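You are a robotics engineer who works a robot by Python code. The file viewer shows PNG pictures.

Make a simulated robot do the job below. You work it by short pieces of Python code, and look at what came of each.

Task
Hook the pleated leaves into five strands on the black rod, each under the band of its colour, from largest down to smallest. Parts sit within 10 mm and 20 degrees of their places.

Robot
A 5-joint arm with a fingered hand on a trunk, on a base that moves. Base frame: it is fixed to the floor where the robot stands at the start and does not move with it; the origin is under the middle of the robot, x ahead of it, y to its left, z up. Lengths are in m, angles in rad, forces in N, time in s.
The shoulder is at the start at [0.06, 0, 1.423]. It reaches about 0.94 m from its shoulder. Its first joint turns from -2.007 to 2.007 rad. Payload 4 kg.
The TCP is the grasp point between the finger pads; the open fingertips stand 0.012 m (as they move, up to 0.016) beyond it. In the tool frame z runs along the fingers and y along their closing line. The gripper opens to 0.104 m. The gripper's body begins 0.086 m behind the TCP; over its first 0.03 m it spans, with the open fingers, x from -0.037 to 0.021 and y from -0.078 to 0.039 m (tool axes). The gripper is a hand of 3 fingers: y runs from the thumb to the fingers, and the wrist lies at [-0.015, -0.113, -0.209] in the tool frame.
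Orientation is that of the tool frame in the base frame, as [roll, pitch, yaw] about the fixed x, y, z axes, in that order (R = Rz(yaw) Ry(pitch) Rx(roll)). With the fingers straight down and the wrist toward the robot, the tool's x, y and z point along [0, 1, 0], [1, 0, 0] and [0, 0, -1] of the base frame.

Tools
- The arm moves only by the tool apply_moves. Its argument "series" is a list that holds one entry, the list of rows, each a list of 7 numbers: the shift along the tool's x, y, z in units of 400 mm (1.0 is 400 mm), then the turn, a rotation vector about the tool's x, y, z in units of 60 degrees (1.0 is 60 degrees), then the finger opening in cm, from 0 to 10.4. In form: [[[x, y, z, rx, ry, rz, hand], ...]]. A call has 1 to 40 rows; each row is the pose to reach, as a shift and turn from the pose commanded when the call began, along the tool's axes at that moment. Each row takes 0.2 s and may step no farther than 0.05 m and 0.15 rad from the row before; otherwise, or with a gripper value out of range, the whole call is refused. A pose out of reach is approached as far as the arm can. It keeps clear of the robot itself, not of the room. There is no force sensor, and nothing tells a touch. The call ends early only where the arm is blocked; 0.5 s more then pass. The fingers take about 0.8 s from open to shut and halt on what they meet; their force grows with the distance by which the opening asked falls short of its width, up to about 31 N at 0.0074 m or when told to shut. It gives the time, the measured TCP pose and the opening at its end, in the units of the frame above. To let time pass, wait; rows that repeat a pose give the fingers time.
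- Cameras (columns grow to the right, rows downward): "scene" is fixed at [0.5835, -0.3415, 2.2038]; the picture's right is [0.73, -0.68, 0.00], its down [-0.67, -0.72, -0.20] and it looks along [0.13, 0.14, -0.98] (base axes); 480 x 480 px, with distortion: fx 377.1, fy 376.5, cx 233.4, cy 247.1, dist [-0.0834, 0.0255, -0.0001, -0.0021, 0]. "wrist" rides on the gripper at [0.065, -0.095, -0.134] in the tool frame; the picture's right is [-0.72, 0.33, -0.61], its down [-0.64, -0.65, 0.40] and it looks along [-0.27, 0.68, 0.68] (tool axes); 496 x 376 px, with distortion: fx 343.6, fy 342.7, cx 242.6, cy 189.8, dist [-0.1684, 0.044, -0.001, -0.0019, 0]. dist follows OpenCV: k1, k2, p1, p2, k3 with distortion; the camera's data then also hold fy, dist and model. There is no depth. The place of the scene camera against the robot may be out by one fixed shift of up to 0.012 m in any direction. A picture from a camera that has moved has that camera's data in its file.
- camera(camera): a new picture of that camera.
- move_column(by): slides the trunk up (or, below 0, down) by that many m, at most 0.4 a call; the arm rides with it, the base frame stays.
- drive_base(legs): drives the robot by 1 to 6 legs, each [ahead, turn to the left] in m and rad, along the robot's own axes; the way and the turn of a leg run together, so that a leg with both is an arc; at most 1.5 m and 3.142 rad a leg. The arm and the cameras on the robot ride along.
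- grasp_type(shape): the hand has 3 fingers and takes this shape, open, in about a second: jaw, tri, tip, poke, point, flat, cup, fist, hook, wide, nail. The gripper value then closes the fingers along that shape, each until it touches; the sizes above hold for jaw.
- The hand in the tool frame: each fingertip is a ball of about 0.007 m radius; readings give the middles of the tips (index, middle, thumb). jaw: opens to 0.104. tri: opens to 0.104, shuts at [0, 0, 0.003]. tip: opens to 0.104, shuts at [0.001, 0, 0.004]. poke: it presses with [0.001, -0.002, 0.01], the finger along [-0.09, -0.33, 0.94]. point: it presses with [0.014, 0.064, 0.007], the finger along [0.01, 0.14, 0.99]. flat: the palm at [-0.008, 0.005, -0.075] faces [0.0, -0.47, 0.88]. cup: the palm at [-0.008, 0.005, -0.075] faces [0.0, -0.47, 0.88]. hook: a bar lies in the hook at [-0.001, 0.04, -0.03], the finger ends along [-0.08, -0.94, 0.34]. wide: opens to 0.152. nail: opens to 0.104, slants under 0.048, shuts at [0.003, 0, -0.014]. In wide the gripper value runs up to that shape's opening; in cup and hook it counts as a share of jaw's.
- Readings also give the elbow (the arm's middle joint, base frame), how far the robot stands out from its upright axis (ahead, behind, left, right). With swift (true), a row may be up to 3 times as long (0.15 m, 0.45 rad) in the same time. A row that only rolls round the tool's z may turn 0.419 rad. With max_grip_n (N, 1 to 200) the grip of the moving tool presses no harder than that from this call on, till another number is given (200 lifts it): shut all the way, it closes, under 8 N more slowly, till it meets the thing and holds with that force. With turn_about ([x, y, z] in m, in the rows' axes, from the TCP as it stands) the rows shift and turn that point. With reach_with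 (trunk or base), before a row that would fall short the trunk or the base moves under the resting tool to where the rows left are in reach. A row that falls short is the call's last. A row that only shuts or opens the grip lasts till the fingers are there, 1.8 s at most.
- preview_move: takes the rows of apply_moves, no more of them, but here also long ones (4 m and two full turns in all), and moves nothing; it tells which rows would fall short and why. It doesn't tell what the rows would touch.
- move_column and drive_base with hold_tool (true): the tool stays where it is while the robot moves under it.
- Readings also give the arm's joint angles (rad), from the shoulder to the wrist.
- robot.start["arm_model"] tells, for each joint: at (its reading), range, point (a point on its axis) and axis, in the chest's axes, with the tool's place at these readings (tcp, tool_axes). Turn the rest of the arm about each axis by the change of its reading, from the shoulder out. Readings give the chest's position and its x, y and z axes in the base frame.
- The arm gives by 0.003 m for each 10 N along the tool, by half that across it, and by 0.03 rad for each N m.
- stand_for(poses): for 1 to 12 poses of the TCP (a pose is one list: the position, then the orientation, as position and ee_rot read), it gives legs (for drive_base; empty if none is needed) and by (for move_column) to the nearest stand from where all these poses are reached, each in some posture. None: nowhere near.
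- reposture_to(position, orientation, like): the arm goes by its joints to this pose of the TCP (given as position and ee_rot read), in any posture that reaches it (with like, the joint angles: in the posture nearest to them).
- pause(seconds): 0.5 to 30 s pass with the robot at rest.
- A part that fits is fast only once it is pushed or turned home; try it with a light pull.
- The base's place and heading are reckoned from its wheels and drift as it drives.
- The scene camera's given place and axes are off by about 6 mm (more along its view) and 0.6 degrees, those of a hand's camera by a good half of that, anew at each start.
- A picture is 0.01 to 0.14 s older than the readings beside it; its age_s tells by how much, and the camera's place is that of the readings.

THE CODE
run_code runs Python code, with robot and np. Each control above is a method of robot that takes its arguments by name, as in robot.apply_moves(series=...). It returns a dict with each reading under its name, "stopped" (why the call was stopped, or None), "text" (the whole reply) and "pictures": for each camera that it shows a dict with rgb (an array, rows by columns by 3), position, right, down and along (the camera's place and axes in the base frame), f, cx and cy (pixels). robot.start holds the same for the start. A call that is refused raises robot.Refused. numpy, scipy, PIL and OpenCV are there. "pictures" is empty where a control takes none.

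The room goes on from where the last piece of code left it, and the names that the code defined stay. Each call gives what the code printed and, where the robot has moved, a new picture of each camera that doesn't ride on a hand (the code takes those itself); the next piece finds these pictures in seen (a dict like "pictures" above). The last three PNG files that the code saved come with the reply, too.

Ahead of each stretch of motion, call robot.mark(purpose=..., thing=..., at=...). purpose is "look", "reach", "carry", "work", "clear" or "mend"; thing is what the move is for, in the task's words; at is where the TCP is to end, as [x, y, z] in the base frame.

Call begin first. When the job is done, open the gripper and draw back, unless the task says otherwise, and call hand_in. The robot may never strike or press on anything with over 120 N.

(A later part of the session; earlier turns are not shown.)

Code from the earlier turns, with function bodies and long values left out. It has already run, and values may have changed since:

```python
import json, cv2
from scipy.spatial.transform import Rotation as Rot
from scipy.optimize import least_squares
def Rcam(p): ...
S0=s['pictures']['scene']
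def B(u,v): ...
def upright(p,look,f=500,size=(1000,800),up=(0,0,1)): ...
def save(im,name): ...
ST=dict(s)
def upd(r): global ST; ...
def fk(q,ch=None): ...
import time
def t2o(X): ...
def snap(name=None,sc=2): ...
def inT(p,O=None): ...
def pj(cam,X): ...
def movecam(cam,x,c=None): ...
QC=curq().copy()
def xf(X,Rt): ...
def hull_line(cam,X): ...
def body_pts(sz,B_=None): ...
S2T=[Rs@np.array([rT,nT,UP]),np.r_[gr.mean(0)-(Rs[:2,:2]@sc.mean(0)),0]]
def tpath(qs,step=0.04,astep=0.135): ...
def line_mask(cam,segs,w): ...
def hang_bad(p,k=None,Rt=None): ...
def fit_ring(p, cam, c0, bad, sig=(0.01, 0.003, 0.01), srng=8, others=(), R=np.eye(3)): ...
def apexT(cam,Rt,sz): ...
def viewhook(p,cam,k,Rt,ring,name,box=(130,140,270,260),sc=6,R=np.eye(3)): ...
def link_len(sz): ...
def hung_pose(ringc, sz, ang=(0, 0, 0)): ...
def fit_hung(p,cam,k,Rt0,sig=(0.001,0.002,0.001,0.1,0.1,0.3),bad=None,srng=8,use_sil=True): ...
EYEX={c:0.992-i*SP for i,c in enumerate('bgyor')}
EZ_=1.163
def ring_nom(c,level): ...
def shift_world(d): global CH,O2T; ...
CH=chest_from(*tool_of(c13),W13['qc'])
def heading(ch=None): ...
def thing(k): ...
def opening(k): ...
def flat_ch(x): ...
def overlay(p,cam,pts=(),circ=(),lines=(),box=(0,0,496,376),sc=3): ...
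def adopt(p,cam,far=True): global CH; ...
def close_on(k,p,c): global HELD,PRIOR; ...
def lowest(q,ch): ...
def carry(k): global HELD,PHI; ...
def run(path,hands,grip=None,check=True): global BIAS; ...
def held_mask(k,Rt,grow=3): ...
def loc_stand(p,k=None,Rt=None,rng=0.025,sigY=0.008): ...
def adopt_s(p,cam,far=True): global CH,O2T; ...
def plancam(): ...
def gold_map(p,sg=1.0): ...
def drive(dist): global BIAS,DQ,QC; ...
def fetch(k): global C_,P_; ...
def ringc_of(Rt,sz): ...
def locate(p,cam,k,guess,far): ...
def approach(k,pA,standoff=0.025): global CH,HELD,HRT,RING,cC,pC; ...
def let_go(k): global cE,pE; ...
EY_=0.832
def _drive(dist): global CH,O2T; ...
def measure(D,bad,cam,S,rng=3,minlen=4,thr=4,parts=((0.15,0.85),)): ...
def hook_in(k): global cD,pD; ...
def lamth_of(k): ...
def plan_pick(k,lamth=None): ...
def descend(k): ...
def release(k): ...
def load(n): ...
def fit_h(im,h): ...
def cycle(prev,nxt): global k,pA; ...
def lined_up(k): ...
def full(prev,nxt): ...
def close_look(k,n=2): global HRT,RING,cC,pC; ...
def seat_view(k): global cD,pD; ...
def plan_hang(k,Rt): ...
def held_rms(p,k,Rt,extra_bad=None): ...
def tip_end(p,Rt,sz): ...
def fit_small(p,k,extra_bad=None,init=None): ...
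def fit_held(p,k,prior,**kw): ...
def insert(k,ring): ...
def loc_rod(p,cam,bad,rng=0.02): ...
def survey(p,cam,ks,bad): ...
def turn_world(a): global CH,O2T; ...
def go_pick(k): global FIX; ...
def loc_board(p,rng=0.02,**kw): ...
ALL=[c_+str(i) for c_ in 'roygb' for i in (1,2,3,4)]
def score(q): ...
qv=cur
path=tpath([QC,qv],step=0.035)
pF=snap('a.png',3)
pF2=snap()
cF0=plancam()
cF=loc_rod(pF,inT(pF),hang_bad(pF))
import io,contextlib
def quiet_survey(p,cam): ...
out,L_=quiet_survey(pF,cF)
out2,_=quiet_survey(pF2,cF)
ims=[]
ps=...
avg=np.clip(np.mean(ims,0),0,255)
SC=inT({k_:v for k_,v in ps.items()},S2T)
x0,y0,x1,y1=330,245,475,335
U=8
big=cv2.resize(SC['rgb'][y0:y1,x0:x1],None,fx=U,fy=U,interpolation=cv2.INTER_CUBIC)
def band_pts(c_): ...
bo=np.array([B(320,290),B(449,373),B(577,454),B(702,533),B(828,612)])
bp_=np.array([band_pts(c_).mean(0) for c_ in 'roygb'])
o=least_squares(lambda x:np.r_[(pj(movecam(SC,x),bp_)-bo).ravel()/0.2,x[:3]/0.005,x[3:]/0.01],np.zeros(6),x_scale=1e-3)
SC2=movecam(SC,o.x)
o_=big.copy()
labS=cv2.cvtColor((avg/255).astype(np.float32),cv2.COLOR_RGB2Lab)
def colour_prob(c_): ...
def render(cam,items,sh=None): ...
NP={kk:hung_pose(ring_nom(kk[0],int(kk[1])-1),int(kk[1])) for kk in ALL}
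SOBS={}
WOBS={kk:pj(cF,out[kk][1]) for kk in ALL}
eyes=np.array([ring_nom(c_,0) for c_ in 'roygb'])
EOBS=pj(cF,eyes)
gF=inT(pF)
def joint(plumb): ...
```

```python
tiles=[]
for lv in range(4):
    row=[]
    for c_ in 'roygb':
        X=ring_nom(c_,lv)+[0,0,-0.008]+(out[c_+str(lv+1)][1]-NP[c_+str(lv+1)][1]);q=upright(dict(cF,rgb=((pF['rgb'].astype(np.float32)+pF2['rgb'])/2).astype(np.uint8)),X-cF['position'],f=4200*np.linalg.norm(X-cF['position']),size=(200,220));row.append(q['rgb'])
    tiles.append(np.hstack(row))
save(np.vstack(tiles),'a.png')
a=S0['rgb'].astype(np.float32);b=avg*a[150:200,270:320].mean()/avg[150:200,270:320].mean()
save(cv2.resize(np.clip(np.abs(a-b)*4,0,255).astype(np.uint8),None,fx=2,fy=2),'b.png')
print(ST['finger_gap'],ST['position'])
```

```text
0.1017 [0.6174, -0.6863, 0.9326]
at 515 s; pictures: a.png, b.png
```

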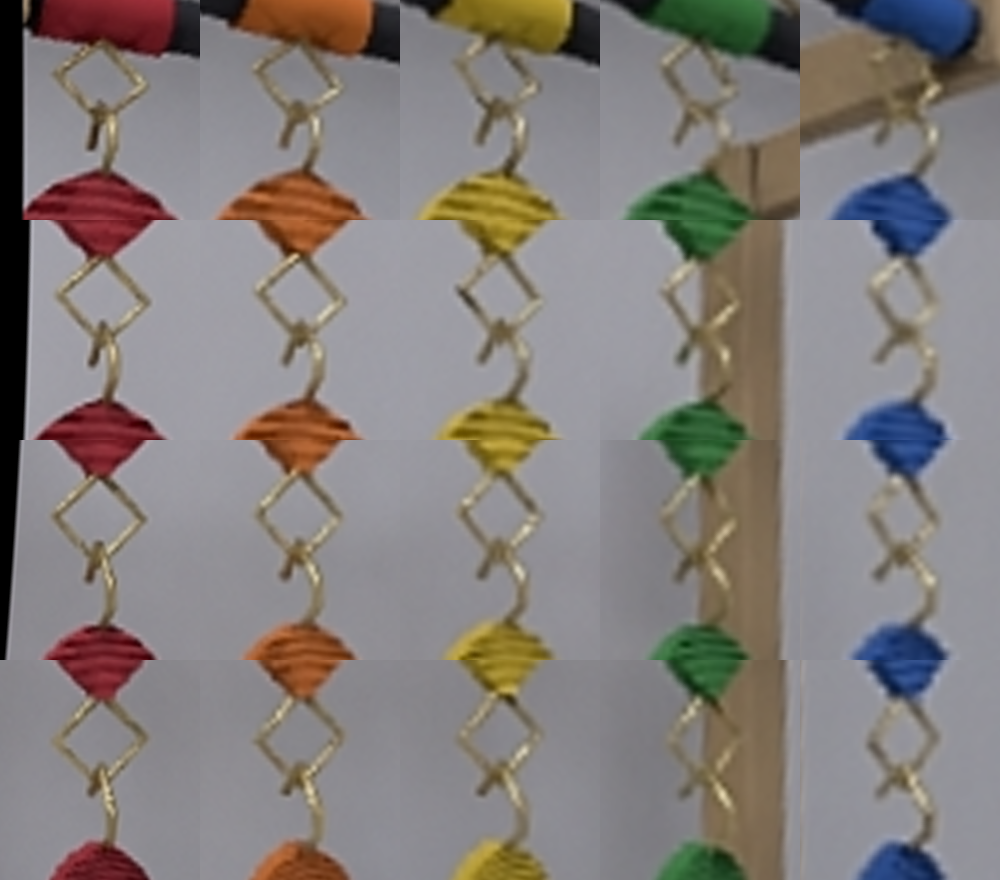

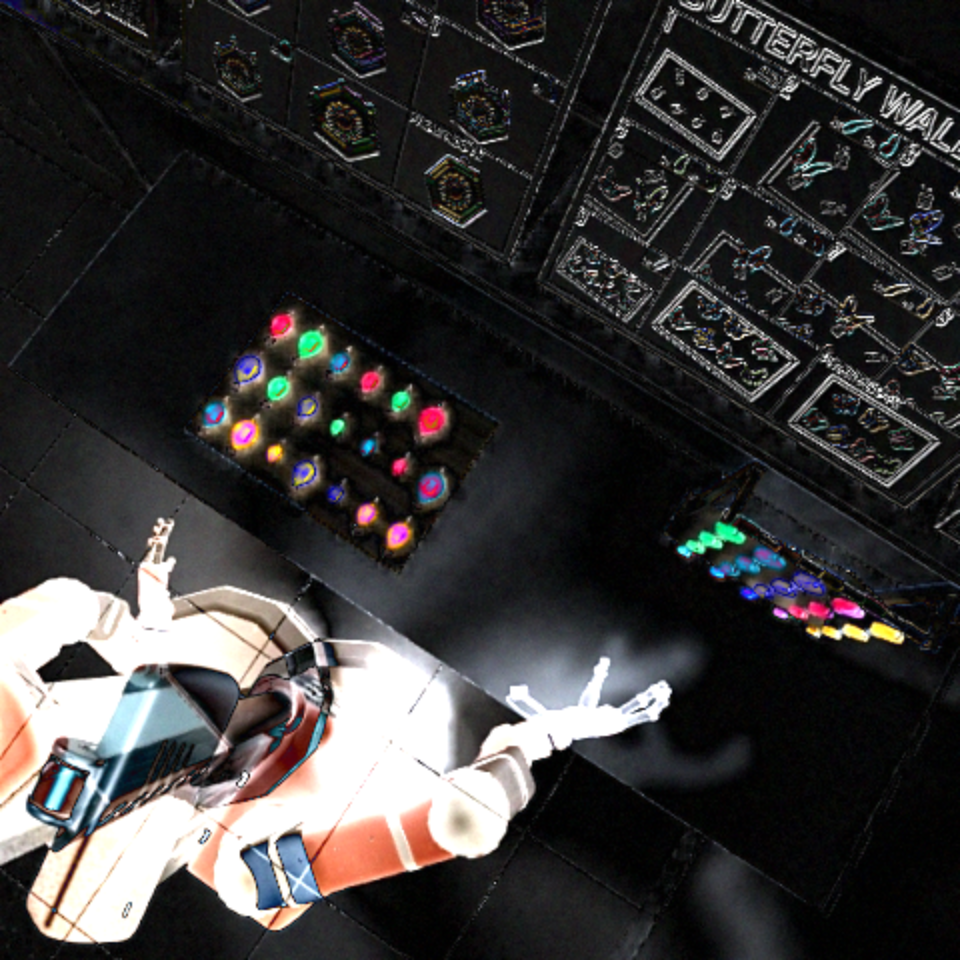

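Request:
hand_in()

```text
Handed in.
```

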